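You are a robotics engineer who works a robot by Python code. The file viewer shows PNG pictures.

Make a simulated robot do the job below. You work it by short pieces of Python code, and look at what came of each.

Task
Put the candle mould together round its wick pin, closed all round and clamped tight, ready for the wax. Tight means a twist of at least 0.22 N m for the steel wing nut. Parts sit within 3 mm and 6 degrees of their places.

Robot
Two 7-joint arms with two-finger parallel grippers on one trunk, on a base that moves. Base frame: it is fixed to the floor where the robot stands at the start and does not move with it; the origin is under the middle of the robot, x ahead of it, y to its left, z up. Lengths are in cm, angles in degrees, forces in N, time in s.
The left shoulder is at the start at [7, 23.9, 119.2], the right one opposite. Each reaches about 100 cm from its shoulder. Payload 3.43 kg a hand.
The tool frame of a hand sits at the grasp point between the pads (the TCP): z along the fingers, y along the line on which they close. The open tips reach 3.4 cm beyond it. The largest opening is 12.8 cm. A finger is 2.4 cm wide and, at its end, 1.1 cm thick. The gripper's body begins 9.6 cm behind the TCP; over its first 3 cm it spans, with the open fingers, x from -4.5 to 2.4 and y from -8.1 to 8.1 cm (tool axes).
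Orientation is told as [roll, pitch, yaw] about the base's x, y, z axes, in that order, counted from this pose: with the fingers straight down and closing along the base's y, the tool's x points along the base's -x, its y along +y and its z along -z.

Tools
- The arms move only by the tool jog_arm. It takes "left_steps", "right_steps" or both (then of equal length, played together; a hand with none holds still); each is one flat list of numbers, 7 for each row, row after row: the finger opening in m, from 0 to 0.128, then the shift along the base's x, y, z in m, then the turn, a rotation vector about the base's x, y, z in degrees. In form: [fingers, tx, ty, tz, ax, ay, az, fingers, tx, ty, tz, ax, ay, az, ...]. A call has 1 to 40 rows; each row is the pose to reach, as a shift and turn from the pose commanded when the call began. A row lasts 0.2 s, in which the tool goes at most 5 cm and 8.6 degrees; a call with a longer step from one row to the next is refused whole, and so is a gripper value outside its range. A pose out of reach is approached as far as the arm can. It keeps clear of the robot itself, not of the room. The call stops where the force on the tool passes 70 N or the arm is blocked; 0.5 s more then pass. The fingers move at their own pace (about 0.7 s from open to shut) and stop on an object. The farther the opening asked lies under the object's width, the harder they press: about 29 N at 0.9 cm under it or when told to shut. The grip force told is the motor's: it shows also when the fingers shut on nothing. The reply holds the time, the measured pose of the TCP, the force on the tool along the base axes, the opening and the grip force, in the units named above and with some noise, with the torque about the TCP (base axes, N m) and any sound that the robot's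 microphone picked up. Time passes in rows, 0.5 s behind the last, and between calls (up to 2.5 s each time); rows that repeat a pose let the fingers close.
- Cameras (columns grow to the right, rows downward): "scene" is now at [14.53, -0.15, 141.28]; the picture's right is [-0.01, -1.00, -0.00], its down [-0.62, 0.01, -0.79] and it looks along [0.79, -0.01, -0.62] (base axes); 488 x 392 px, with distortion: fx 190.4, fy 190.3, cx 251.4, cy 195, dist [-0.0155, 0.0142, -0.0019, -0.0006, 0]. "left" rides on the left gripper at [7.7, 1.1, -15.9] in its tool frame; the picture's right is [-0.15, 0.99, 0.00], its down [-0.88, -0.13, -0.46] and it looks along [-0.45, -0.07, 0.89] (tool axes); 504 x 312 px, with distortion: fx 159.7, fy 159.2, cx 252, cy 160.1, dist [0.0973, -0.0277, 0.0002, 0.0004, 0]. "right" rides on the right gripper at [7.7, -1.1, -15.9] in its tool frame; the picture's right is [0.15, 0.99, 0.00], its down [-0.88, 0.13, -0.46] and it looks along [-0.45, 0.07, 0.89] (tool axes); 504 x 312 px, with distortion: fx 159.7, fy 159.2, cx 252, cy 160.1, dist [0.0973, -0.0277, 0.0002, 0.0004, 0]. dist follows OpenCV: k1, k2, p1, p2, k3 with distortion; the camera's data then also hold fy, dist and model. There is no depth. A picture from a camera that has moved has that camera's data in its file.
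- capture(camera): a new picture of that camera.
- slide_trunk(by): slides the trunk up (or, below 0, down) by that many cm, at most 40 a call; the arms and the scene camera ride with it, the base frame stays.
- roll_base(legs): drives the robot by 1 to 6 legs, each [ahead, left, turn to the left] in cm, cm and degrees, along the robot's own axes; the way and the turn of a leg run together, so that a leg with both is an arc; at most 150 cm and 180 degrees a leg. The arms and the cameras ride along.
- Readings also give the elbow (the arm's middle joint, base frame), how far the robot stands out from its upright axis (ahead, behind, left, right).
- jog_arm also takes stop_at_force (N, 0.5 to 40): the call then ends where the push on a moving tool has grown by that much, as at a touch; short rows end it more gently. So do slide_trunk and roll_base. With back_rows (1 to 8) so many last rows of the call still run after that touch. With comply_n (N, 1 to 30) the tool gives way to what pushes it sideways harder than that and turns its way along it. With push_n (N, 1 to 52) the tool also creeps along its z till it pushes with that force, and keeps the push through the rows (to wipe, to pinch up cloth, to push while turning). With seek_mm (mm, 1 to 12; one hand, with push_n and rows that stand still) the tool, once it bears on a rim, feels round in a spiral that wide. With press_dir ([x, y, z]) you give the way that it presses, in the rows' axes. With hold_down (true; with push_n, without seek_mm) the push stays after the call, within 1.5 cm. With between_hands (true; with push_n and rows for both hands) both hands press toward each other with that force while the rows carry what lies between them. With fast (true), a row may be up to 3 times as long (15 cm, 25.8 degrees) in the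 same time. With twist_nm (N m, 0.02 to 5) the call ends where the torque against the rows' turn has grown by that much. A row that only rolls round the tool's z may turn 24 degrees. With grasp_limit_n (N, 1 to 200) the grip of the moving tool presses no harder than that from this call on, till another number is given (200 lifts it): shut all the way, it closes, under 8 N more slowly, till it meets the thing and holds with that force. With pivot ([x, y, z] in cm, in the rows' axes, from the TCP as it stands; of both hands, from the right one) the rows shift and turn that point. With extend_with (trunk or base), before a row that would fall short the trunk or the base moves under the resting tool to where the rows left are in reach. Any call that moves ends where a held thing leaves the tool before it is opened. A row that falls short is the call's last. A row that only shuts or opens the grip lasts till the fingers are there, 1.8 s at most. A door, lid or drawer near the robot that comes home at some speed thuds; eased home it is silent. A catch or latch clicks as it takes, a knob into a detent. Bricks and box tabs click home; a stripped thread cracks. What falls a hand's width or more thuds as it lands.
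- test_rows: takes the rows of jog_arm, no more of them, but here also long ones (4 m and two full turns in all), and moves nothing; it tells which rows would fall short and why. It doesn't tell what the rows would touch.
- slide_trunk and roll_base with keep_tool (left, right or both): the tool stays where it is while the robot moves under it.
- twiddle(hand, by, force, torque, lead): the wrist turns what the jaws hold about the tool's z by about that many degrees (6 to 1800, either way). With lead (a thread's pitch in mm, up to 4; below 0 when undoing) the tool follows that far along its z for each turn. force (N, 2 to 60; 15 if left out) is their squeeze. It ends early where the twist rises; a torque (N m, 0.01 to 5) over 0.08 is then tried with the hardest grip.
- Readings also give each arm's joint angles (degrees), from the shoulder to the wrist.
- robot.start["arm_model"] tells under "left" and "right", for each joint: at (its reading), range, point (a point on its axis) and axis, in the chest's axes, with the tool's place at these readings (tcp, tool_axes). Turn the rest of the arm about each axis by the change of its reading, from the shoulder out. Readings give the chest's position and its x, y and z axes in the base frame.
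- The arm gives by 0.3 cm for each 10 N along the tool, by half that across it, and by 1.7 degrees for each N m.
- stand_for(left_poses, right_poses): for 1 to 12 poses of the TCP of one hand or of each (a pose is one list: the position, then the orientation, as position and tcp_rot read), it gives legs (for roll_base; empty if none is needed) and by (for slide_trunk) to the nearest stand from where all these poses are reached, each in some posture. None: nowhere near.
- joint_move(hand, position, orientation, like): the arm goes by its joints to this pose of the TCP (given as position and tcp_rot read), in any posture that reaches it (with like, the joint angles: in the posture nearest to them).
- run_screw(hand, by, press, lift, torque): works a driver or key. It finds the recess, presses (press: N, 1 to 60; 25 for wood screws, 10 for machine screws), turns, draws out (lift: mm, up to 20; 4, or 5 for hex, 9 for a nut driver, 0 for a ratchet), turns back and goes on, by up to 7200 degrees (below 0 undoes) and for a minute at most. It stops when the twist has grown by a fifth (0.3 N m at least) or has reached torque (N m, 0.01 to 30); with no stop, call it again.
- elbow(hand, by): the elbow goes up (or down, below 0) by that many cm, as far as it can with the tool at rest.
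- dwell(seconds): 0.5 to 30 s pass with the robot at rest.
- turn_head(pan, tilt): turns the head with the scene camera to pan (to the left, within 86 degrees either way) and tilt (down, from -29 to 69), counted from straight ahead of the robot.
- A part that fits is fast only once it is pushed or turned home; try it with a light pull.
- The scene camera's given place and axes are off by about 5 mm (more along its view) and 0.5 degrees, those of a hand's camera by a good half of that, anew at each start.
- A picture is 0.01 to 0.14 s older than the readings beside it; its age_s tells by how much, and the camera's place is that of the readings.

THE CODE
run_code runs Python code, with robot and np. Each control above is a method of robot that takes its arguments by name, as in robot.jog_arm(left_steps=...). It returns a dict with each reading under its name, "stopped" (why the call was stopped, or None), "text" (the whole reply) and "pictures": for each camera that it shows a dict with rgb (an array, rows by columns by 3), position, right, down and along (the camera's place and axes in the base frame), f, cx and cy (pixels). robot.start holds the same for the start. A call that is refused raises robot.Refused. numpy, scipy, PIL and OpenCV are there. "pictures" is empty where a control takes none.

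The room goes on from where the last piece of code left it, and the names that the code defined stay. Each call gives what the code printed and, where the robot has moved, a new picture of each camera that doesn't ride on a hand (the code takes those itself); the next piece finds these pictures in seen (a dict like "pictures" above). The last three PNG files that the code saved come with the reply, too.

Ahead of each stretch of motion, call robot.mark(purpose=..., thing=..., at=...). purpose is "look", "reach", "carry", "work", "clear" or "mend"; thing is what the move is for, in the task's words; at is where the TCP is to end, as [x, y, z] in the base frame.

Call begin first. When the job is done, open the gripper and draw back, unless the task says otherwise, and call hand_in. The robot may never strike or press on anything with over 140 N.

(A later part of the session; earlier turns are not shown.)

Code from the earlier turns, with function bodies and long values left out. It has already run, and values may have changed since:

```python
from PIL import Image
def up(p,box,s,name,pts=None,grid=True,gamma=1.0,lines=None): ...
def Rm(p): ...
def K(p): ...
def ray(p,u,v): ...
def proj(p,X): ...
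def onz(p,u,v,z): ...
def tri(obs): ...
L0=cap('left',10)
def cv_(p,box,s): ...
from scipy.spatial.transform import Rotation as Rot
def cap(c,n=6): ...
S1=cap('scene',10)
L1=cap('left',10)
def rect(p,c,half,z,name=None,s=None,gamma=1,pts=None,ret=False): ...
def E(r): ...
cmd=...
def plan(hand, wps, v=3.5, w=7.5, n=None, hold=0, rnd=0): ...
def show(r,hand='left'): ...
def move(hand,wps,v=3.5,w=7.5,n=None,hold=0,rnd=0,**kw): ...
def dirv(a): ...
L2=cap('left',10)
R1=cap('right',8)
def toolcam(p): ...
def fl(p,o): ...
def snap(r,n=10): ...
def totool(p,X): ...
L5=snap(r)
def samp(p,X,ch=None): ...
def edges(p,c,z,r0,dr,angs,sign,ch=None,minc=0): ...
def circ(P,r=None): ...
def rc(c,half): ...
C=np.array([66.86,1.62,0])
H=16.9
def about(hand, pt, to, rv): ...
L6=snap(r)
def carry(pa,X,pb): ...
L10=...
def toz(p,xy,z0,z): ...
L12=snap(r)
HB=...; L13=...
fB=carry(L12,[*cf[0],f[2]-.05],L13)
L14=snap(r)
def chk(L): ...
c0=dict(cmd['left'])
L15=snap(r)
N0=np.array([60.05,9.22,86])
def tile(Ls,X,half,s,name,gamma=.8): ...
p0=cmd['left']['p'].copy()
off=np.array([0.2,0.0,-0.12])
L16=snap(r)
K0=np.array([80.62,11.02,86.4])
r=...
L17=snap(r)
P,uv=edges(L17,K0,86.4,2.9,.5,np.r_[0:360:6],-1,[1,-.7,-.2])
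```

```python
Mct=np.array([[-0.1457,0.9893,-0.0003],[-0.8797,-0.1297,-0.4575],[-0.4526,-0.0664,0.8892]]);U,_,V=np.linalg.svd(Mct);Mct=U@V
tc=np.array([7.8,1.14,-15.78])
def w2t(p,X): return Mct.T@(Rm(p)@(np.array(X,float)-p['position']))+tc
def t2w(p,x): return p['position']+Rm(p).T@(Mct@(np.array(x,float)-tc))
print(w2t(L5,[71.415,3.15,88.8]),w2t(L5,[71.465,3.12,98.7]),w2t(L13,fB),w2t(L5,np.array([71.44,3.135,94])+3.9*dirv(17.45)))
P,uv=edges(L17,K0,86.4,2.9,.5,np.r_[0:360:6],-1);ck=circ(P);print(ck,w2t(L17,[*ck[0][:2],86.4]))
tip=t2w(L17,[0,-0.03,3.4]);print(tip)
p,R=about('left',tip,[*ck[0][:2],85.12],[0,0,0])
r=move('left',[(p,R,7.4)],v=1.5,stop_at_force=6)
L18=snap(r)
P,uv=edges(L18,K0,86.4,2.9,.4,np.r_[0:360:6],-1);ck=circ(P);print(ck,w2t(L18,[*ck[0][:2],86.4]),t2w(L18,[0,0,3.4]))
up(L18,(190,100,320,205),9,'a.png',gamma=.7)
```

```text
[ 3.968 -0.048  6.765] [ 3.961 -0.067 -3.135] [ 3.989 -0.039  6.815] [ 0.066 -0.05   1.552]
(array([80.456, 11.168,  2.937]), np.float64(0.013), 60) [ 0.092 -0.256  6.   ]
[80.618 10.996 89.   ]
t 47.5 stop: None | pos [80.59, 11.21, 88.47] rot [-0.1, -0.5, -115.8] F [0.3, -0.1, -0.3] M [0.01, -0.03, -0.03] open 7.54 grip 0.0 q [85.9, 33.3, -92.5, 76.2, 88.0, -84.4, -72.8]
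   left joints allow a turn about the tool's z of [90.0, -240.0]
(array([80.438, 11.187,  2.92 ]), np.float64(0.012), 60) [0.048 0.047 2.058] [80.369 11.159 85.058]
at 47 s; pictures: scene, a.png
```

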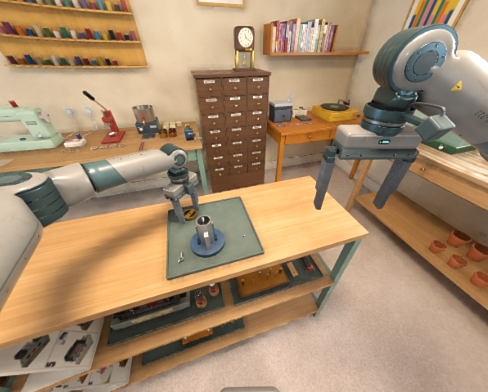

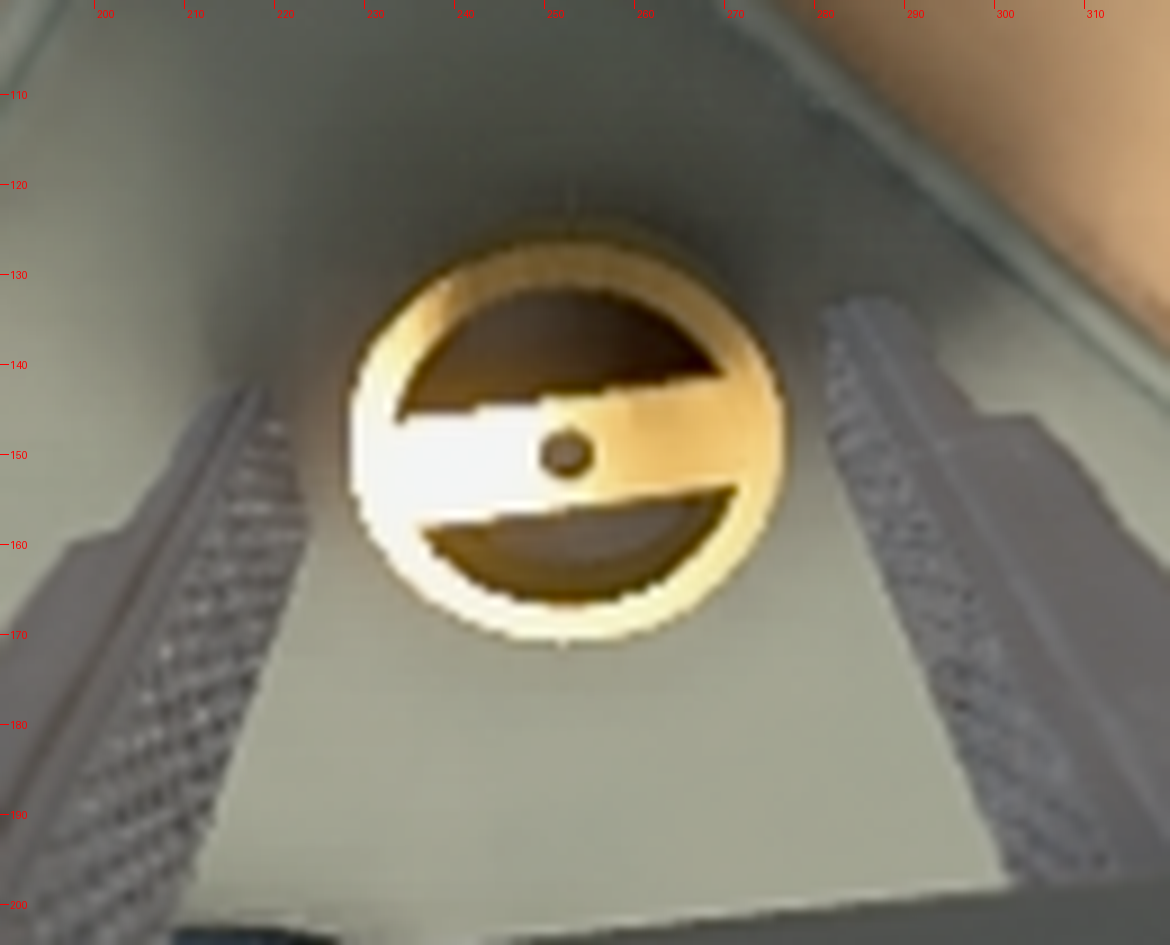

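```python
r=move('left',[(cmd['left']['p']+[0.07,-0.02,0],None,4.6)],n=3,hold=3)
L19=snap(r)
P,uv=edges(L19,K0,86.4,2.9,.4,np.r_[5:125:4,185:305:4],-1);ck=circ(P);print(ck,w2t(L19,[*ck[0][:2],86.4]))
up(L19,(190,100,320,205),9,'a.png',gamma=.7)
if 5.4<r['left_opening']<6.1:
    p0=cmd['left']['p'].copy();zK=p0[2]
    robot.mark(purpose='carry',thing='mould cap',at=[66.8,1.6,98.9])
    R=Rot.from_rotvec([0,0,43],degrees=True)*cmd['left']['R']
    r=move('left',[(p0+[0,0,3],None,None),([74,6.5,zK+14.5],Rot.from_rotvec([0,0,30],degrees=True)*cmd['left']['R'],None),([67.05,1.6,zK+15],R,None)],v=2.5,w=6,rnd=.9,hold=2)
    L20=snap(r);up(L20,(190,85,320,195),9,'b.png',gamma=.7);print(L20['position'])
```

```text
t 49.0 stop: None | pos [80.62, 11.19, 88.45] rot [-0.2, -0.5, -115.8] F [-0.3, 1.0, 0.0] M [0.04, 0.04, 0.03] open 5.71 grip 28.5 q [85.9, 33.1, -92.4, 75.9, 88.1, -84.5, -72.9]
   left_mean force [-0.24, -0.26, 0.24]
   right_mean force [0.31, -0.05, 0.09]
   left joints allow a turn about the tool's z of [90.0, -240.0]
(array([80.364, 11.117,  2.938]), np.float64(0.012), 60) [-0.004 -0.089  2.163]
t 52.3 stop: None | pos [66.93, 1.42, 103.52] rot [0.0, -0.4, -73.0] F [0.2, 0.0, -1.5] M [0.01, 0.0, 0.01] open 5.71 grip 28.7 q [98.8, 34.3, -88.5, 105.5, 98.6, -93.9, -1.5]
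   left_mean force [-0.02, 0.0, -1.58]
   right_mean force [0.19, 0.09, -0.21]
   left joints allow a turn about the tool's z of [170.0, -190.0]
[ 65.6    9.26 119.23]
at 52 s; pictures: scene, a.png, b.png
```

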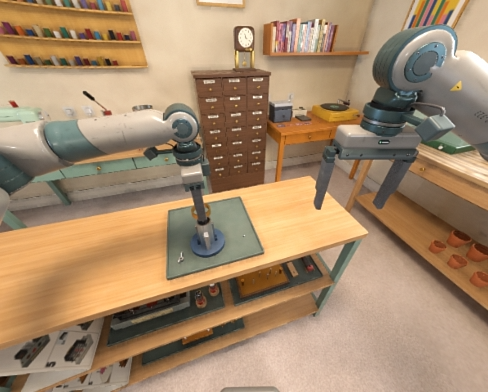

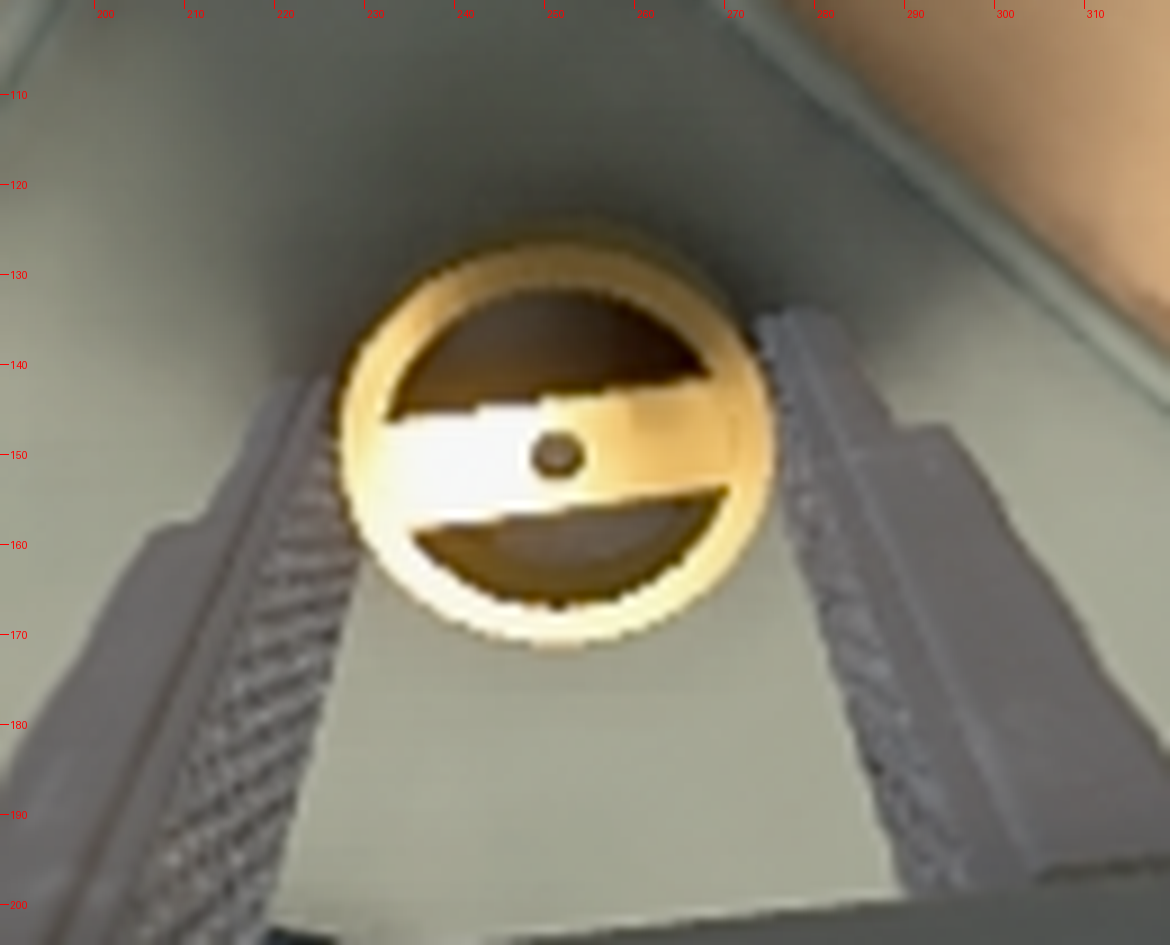

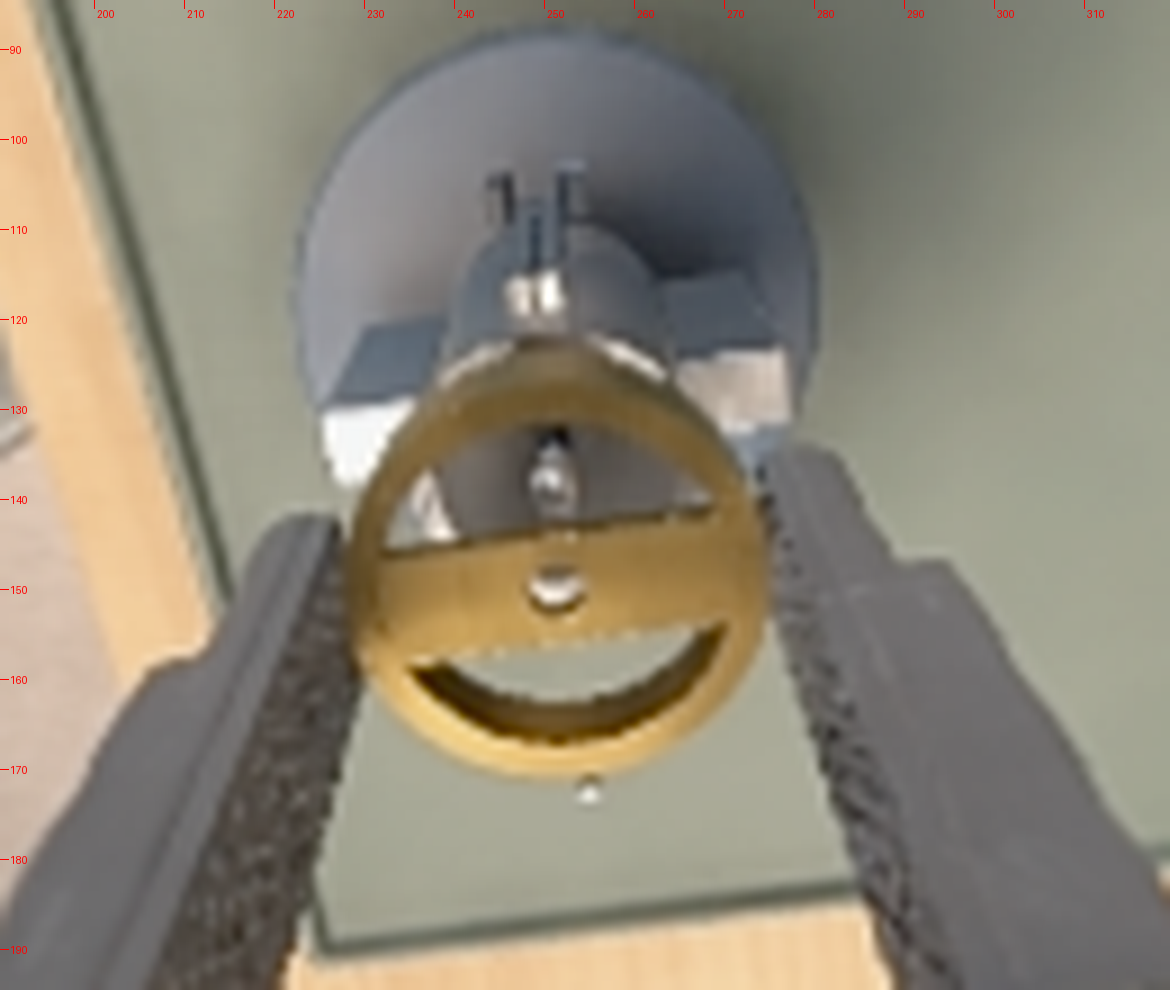

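```python
a20=cv_(L20,(190,85),9)
P,uv=edges(L20,C,86.45,5.85,.5,np.r_[30:185:4],-1,[-1,0,1]);print('base',circ(P),circ(P,5.94))
print('pin',onz(*a20(552,484),97.87))
print('flange',onz(*a20(537,292),94.8)-2.63*dirv(H+90))
h1=onz(*a20(322,412),93.35);h2=onz(*a20(787,346),93.35);print(h1,h2,(h1+h2)/2-0.67*dirv(H+90))
ct=t2w(L20,[0.02,-0.085,2.11]);print('cap',ct,onz(*a20(556,589),ct[2]))
P,uv=edges(L20,ct,ct[2],2.42,.3,np.r_[50:165:4,230:345:4],1,[1,0,-1]);print(circ(P))
nK=Rm(L20).T@Rm(L19)@[0,0,1];print('cap normal',np.degrees(nK))
th=np.arange(0,360,10)
rect(L20,C,5,96.35,'a.png',gamma=.8,pts=[np.array([66.8,1.6,0])+rr*dirv(a) for a in th for rr in (2.0,2.38)])
up(L20,(232,120,272,160),24,'b.png',gamma=.8,pts=proj(L20,[[66.8,1.6,97.87],[66.8,1.6,96.3]]))
```

```text
base (array([66.611,  1.587,  5.879]), np.float64(0.012), 39) (array([66.629,  1.514]), np.float64(0.02), 39)
pin [66.592  1.708 97.87 ]
flange [66.764  1.398 94.8  ]
[62.419  0.853 93.35 ] [70.604  3.305 93.35 ] [66.706  1.438 93.35 ]
cap [ 66.714   1.404 101.366] [ 66.7     1.471 101.366]
(array([66.729,  1.426,  2.376]), np.float64(0.014), 58)
cap normal [-0.282 -0.229 57.295]
at 52 s; pictures: a.png, b.png
```

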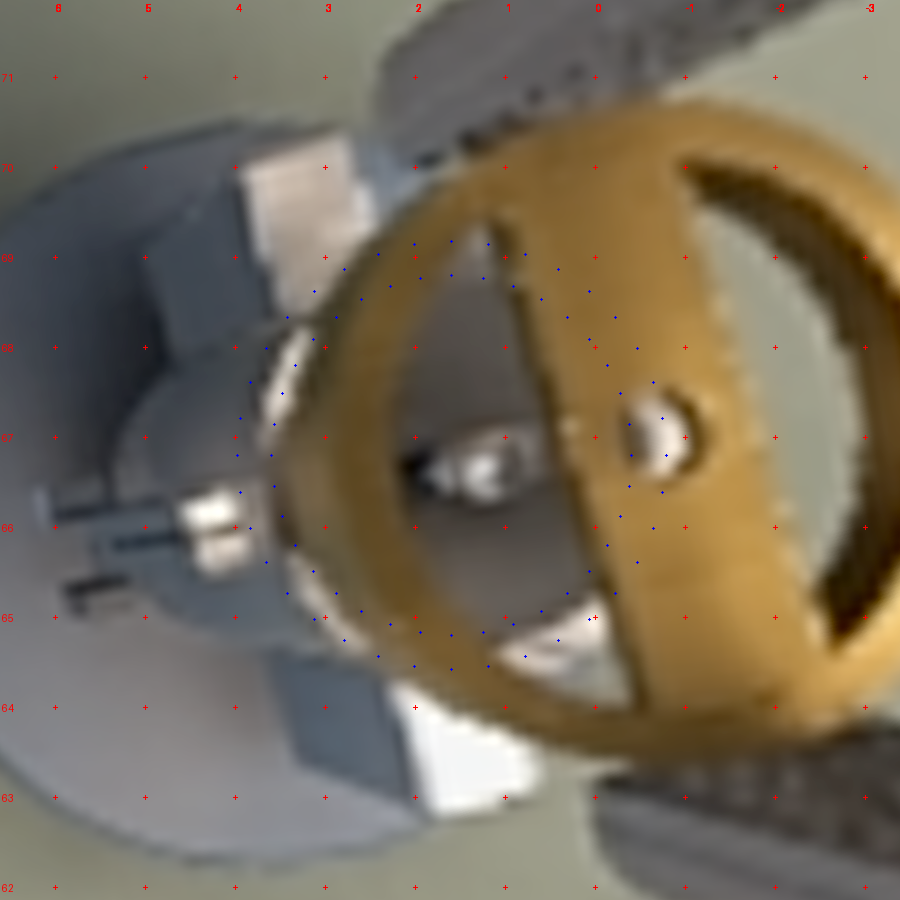

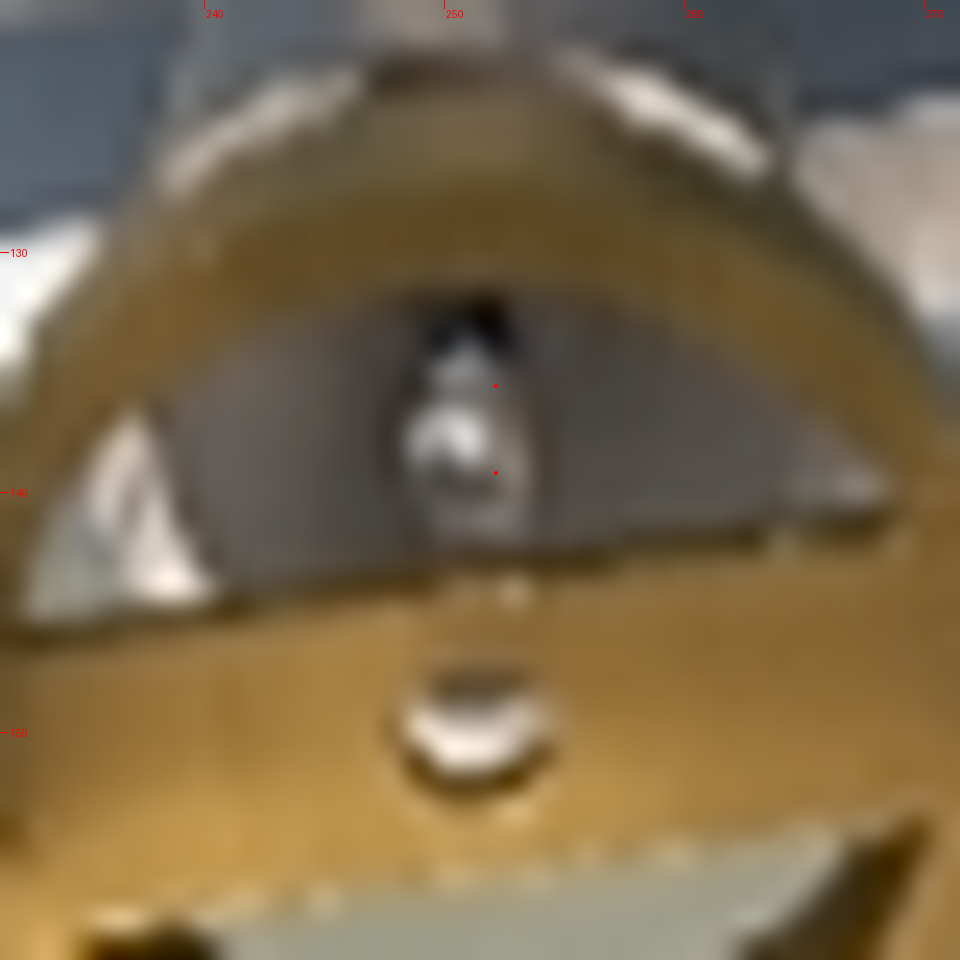

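```python
p,R=about('left',ct,ct+[0.0,0.03,-2.6],[-0.15,0.25,0])
r=move('left',[(p,R,None)],v=1.0)
L21=snap(r);up(L21,(190,85,320,195),9,'a.png',gamma=.7)
c0=dict(cmd['left'])
r=move('left',[(c0['p']+[0,0,-2.3],None,None)],n=16,hold=3,stop_at_force=5)
L22=snap(r);up(L22,(190,85,320,195),9,'b.png',gamma=.7)
print(t2w(L21,[0.02,-0.085,2.11]),t2w(L22,[0.02,-0.085,2.11]),c0['p'])
up(cap('scene',6),(170,190,250,270),12,'c.png')
```

```text
t 53.4 stop: None | pos [66.92, 1.5, 100.98] rot [0.0, -0.4, -73.0] F [0.7, 0.3, -1.7] M [0.01, 0.0, 0.02] open 5.71 grip 28.8 q [96.6, 34.5, -89.4, 106.3, 96.2, -92.3, -1.2]
   left joints allow a turn about the tool's z of [170.0, -170.0]
t 57.1 stop: stopped in row 16 (left hand): the force on the tool changed by as much as was asked; the commanded pose now lies on the row's line, as far along as the tool got | pos [66.97, 1.52, 99.06] rot [-0.1, -0.4, -73.1] F [-0.1, -0.3, 1.4] M [-0.01, 0.03, 0.0] open 5.71 grip 28.8 q [94.8, 34.6, -90.0, 106.5, 94.4, -91.2, -1.1]
   left joints allow a turn about the tool's z of [170.0, -170.0]
   stopped in row 16 (left hand) the force on the tool changed by as much as was asked; the commanded pose now lies on the row's line, as far along as the tool got
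[66.792  1.451 98.92 ] [66.788  1.514 96.72 ] [ 67.059   1.635 100.798]
at 57 s; pictures: scene, a.png, b.png, c.png
```

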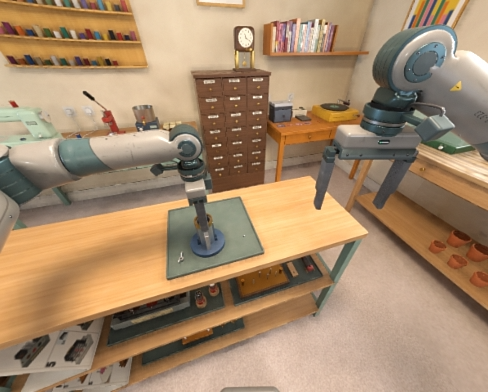

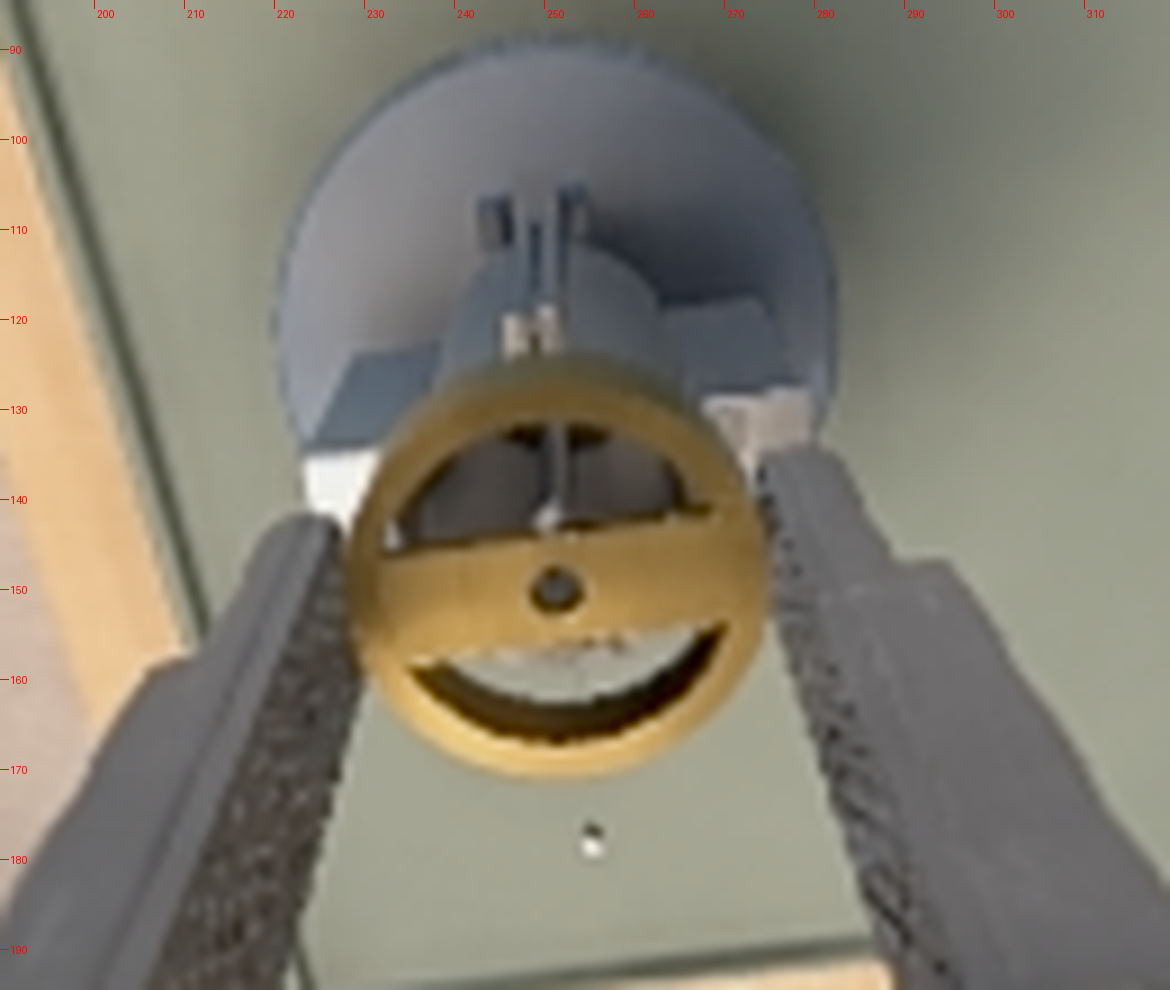

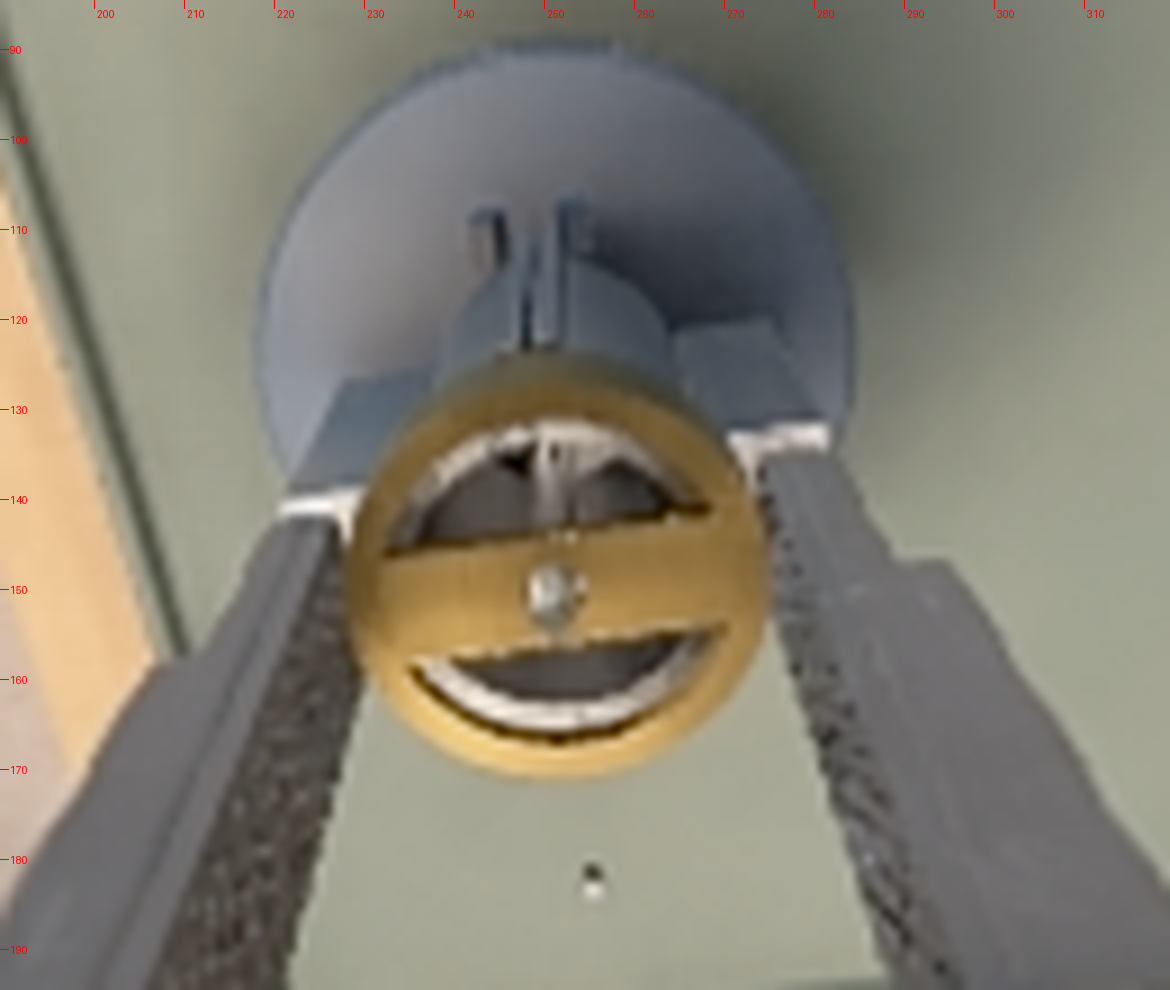

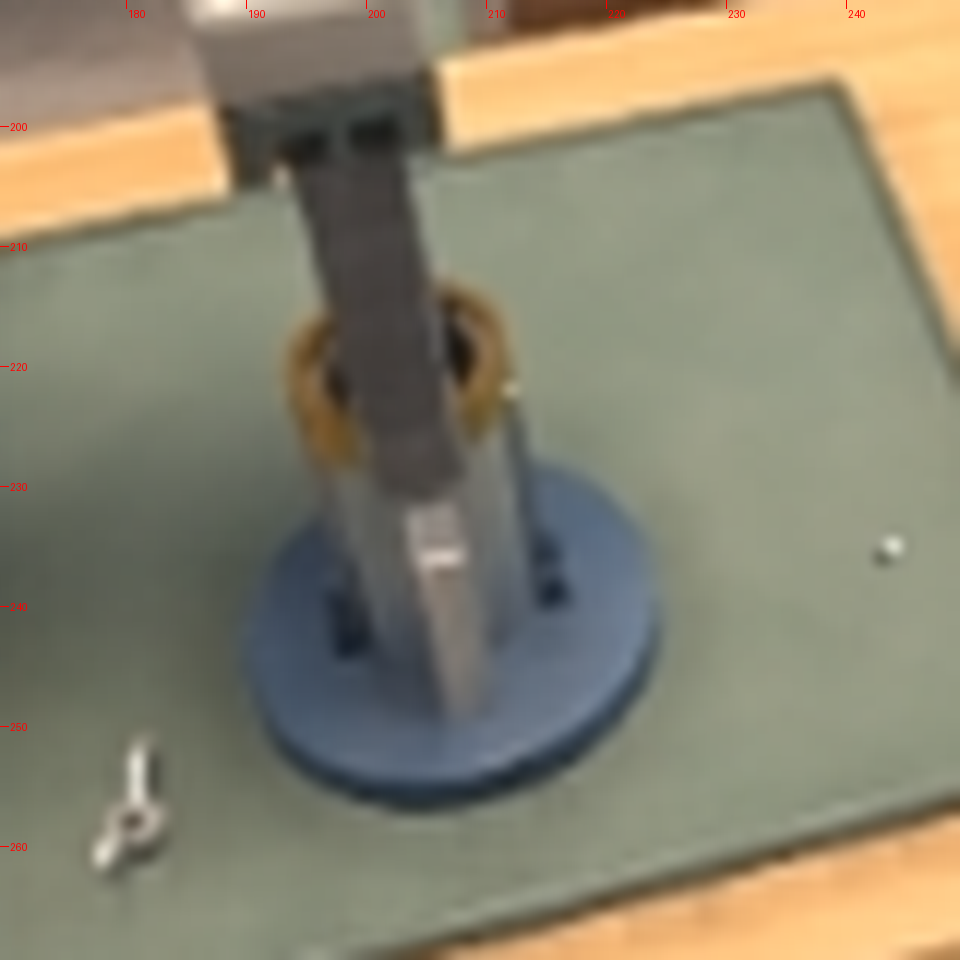

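```python
cmd['left']=dict(p=c0['p']+[0,0,-2.05],R=c0['R'],o=4.6)
T=[cv_(L0,(168,69),12),cv_(L1,(212,14),12),cv_(L6,(297,39),12),cv_(L10,(79,106),12),cv_(L14,(174,123),12)]
for n,q in {'hole':[(249,245),(242,257),(225,250),(268,253),(247,253)],'near':[(203,156),(226,118),(335,25),(135,340),(213,393)],'far':[(255,337),(254,360),(198,425),(270,203),(218,160)]}.items():
    print(n,*tri([t(*a) for t,a in zip(T,q)]))
tile([L20,L21,L22,L12,L15,L18],N0,20,12,'a.png')
rect(L22,N0,3,85.9,'b.png',gamma=.7)
print(L22['position'])
```

```text
hole [60.033  9.137 85.866] [array([0.09, 0.11]), array([-0.37, -0.43]), array([ 0.37, -0.64]), array([-0.68, -0.15]), array([ 0.35, -0.96])]
near [58.404  9.24  86.967] [array([0.27, 0.09]), array([-0.86, -0.6 ]), array([ 0.66, -0.15]), array([-0.67, -0.38]), array([ 0.46, -0.64])]
far [61.661  9.098 86.912] [array([0.26, 0.03]), array([-0.47, -0.24]), array([ 0.53, -0.29]), array([-0.7 , -0.02]), array([ 0.57, -0.79])]
(np.int64(201), np.int64(50)) (np.int64(198), np.int64(50)) (np.int64(195), np.int64(50)) (np.int64(30), np.int64(122)) (np.int64(172), np.int64(126)) (np.int64(131), np.int64(206)) 
[ 65.69   9.36 114.59]
at 57 s; pictures: a.png, b.png
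```

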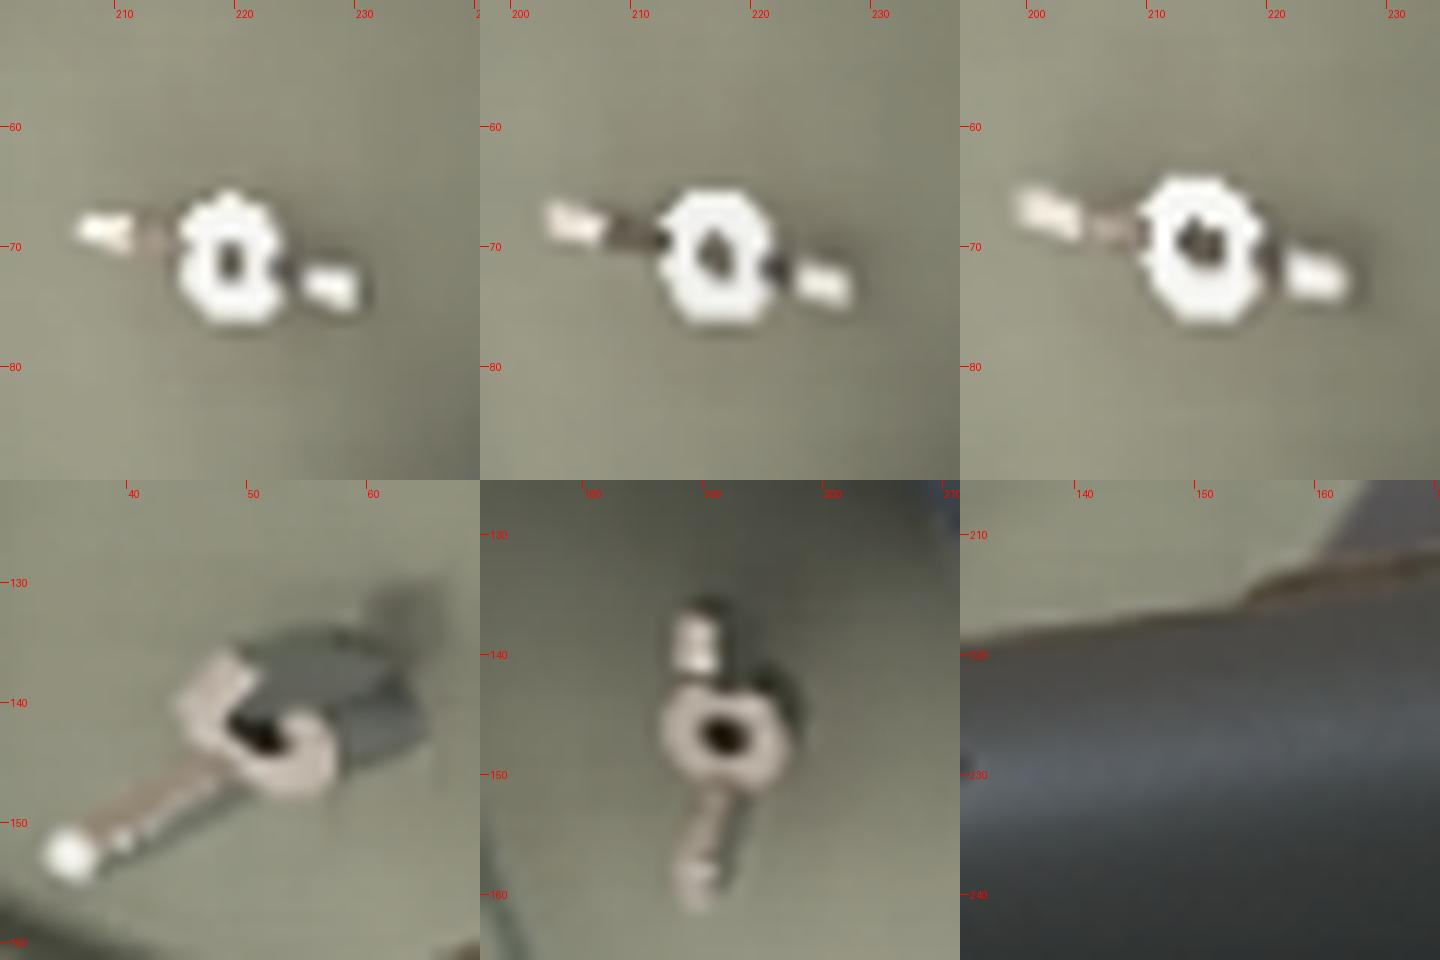

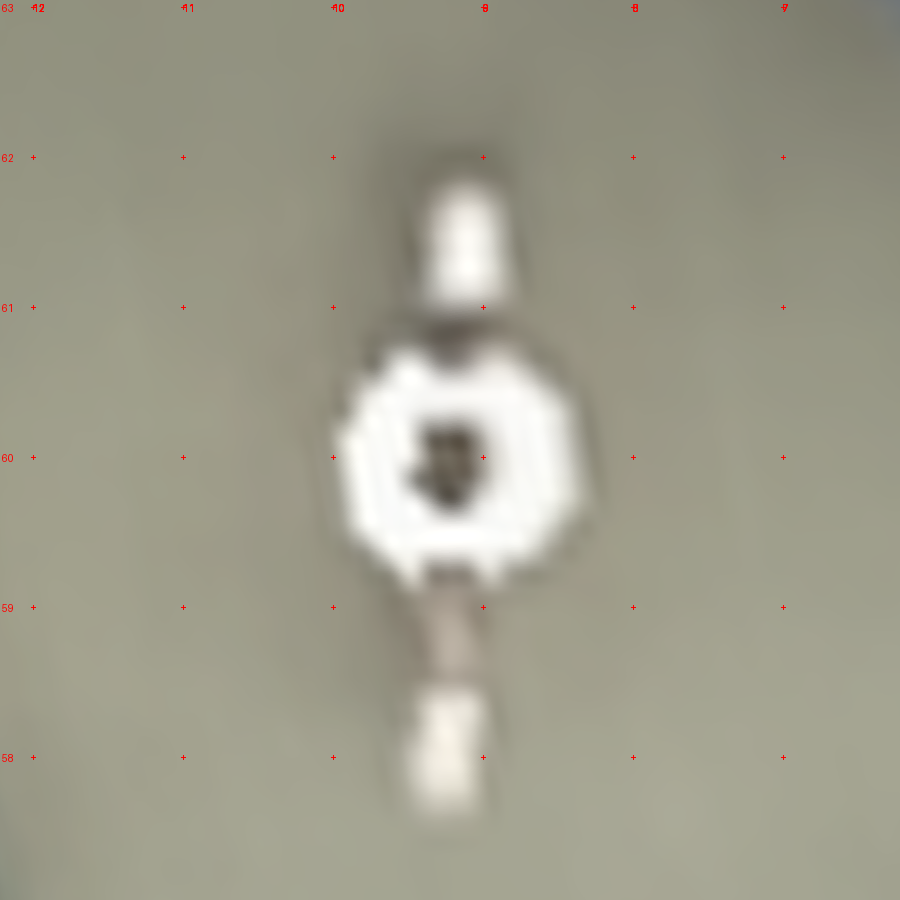

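```python
p0=cmd['left']['p'].copy()
robot.mark(purpose='clear',thing='mould cap',at=list(p0+[0,0,3.6]))
r=move('left',[(p0,None,7.4)],n=3)
L23=snap(r);up(L23,(190,85,320,195),9,'a.png',gamma=.7)
N0=np.array([60.03,9.16,85.87]);off=np.array([0.2,0.03,-0.12])
robot.mark(purpose='reach',thing='wing nut',at=[60.03,9.16,88.5])
r=move('left',[(p0+[0,0,3.9],None,None),([61.3,8.0,102.0],[0,0.25,-20],4.5),(N0+off+[0,0,11],[0,0.25,-2.5],3.4),(N0+off+[0,0,5.6],[0,0.25,-2.5],3.4)],v=2.5,w=8,rnd=.5)
L24=snap(r);up(L24,(215,115,290,180),15,'b.png',gamma=.7)
rect(L24,N0,3,85.87,'c.png',gamma=.7);print(t2w(L24,[0,-0.07,3.4]),np.degrees(t2w(L24,[0,0,0])-t2w(L24,[0,0,1])))
```

```text
t 58.0 stop: None | pos [66.99, 1.52, 99.07] rot [-0.1, -0.2, -73.1] F [-0.4, -0.6, 1.0] M [0.03, 0.02, 0.02] open 7.34 grip 0.2 q [94.8, 34.5, -89.9, 106.3, 94.6, -91.2, -1.3]
   left_mean force [0.05, -0.04, -0.04]
   right_mean force [-0.14, -0.15, -0.05]
   left joints allow a turn about the tool's z of [170.0, -170.0]
t 61.6 stop: None | pos [60.08, 9.16, 91.58] rot [0.1, 0.4, -2.6] F [-0.4, 0.6, -0.1] M [0.01, 0.01, 0.0] open 3.54 grip 0.1 q [90.3, 47.4, -96.1, 121.0, 87.2, -85.0, 71.0]
   left joints allow a turn about the tool's z of [240.0, -100.0]
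[60.066  9.263 88.194] [ 0.597 -0.241 57.292]
at 62 s; pictures: scene, a.png, b.png, c.png
```

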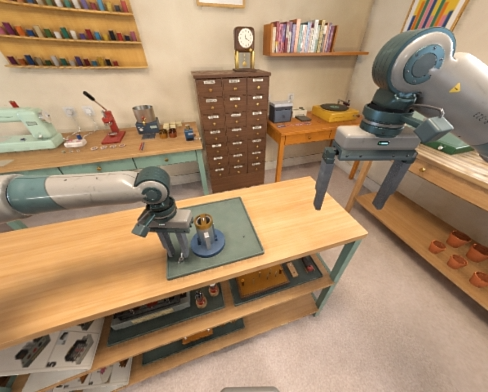

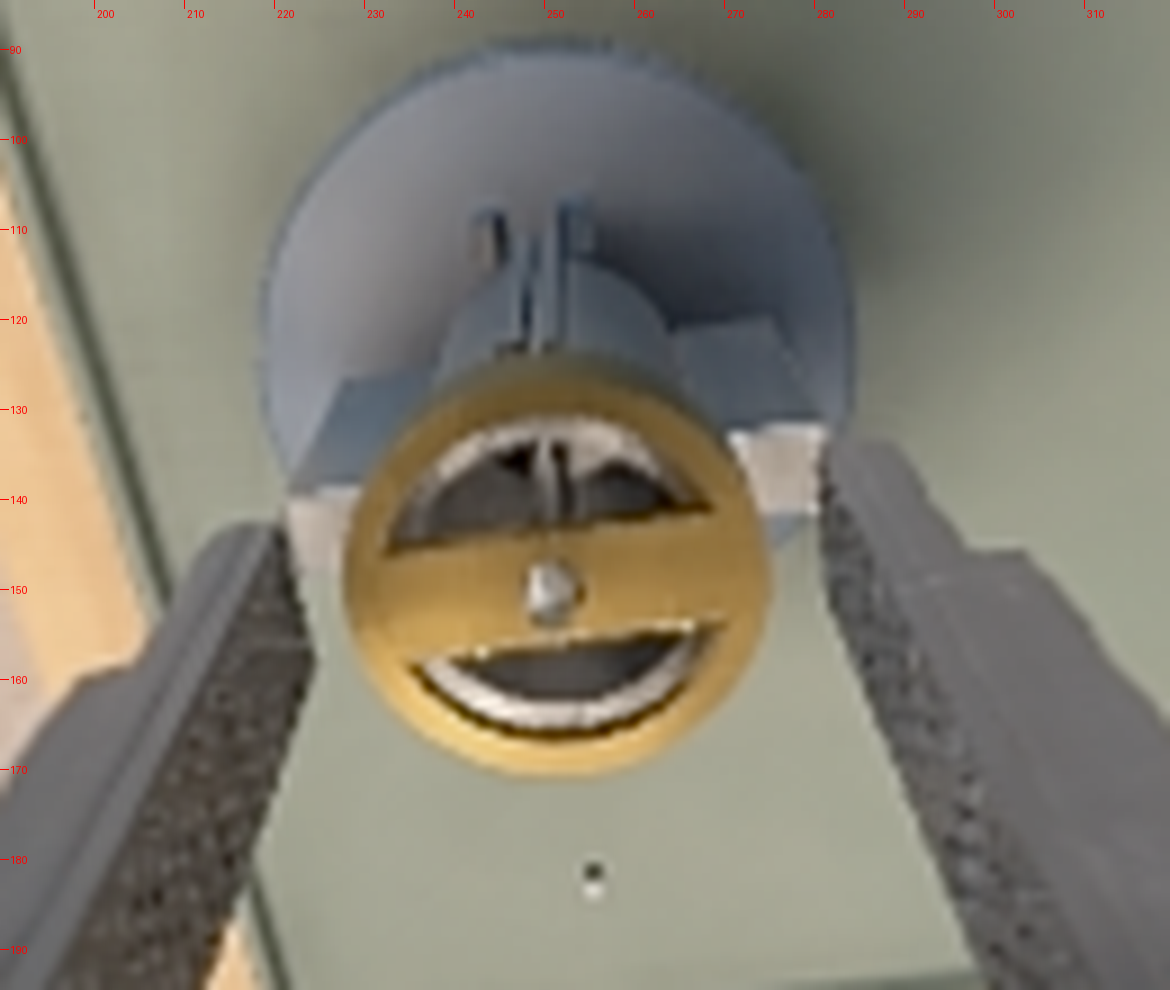

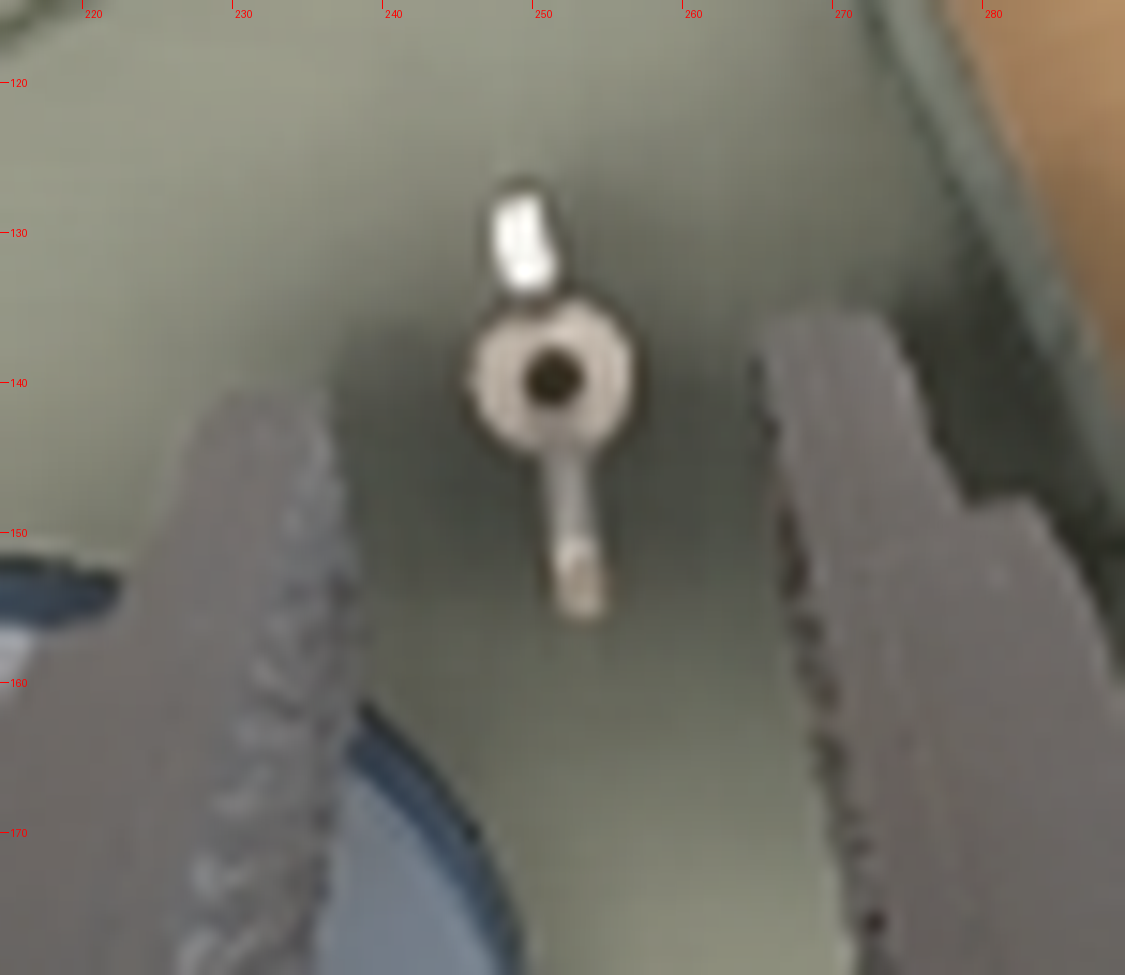

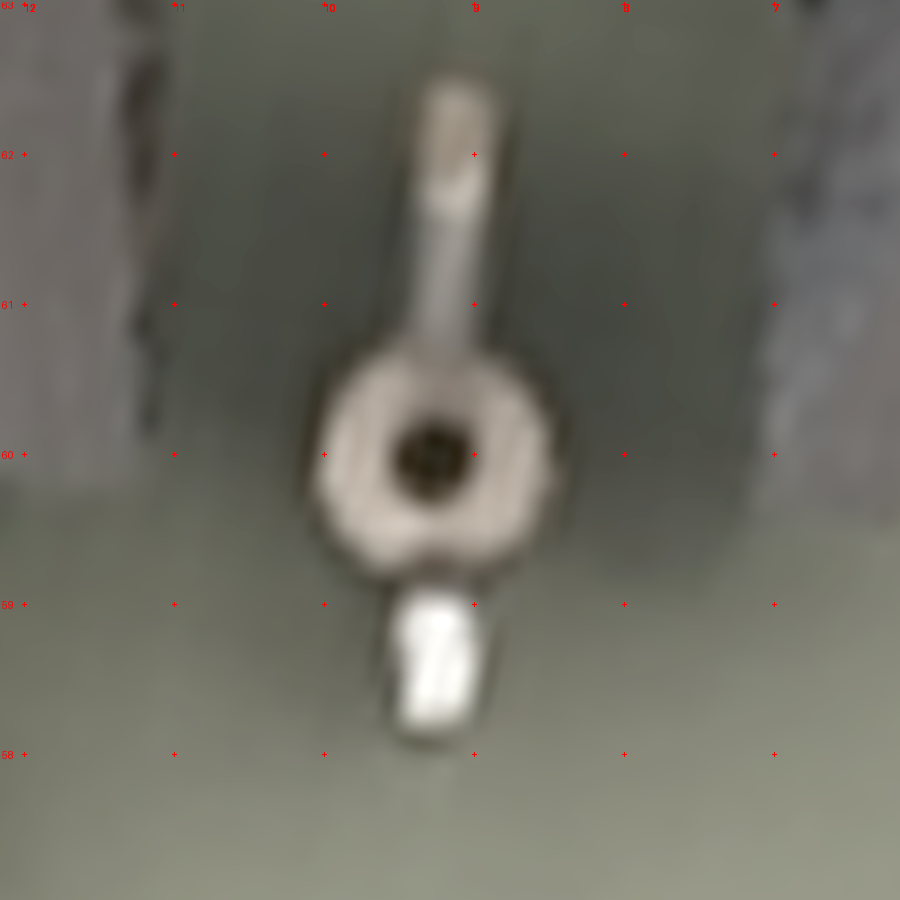

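```python
tip=t2w(L24,[0,-0.07,3.4])
p,R=about('left',tip,[59.96,9.26,85.12],[-0.15,-0.45,0])
r=move('left',[(p,R,2.8)],v=1.2,stop_at_force=6)
L25=snap(r);up(L25,(215,115,290,180),15,'a.png',gamma=.7)
rect(L25,N0,3,85.87,'b.png',gamma=.7);print(t2w(L25,[0,-0.07,3.4]),np.degrees(t2w(L25,[0,0,0])-t2w(L25,[0,0,1])))
P,uv=edges(L25,[59.96,9.26],85.87,.78,.3,np.r_[25:155:6,205:335:6],-1);cn=circ(P);print(cn,w2t(L25,[*cn[0][:2],85.87]),cmd['left']['p'])
```

```text
t 63.3 stop: None | pos [59.94, 9.13, 88.48] rot [-0.4, -0.4, -2.7] F [0.7, 0.4, -0.2] M [0.0, -0.01, 0.02] open 2.93 grip 0.0 q [87.0, 47.6, -97.2, 121.2, 82.9, -82.6, 71.5]
   left joints allow a turn about the tool's z of [240.0, -100.0]
[60.028  8.998 85.085] [-0.343  0.3   57.294]
(array([60.017,  9.061,  0.755]), np.float64(0.007), 44) [ 0.009 -0.011  2.615] [60.099  9.195 88.277]
at 63 s; pictures: scene, a.png, b.png
```

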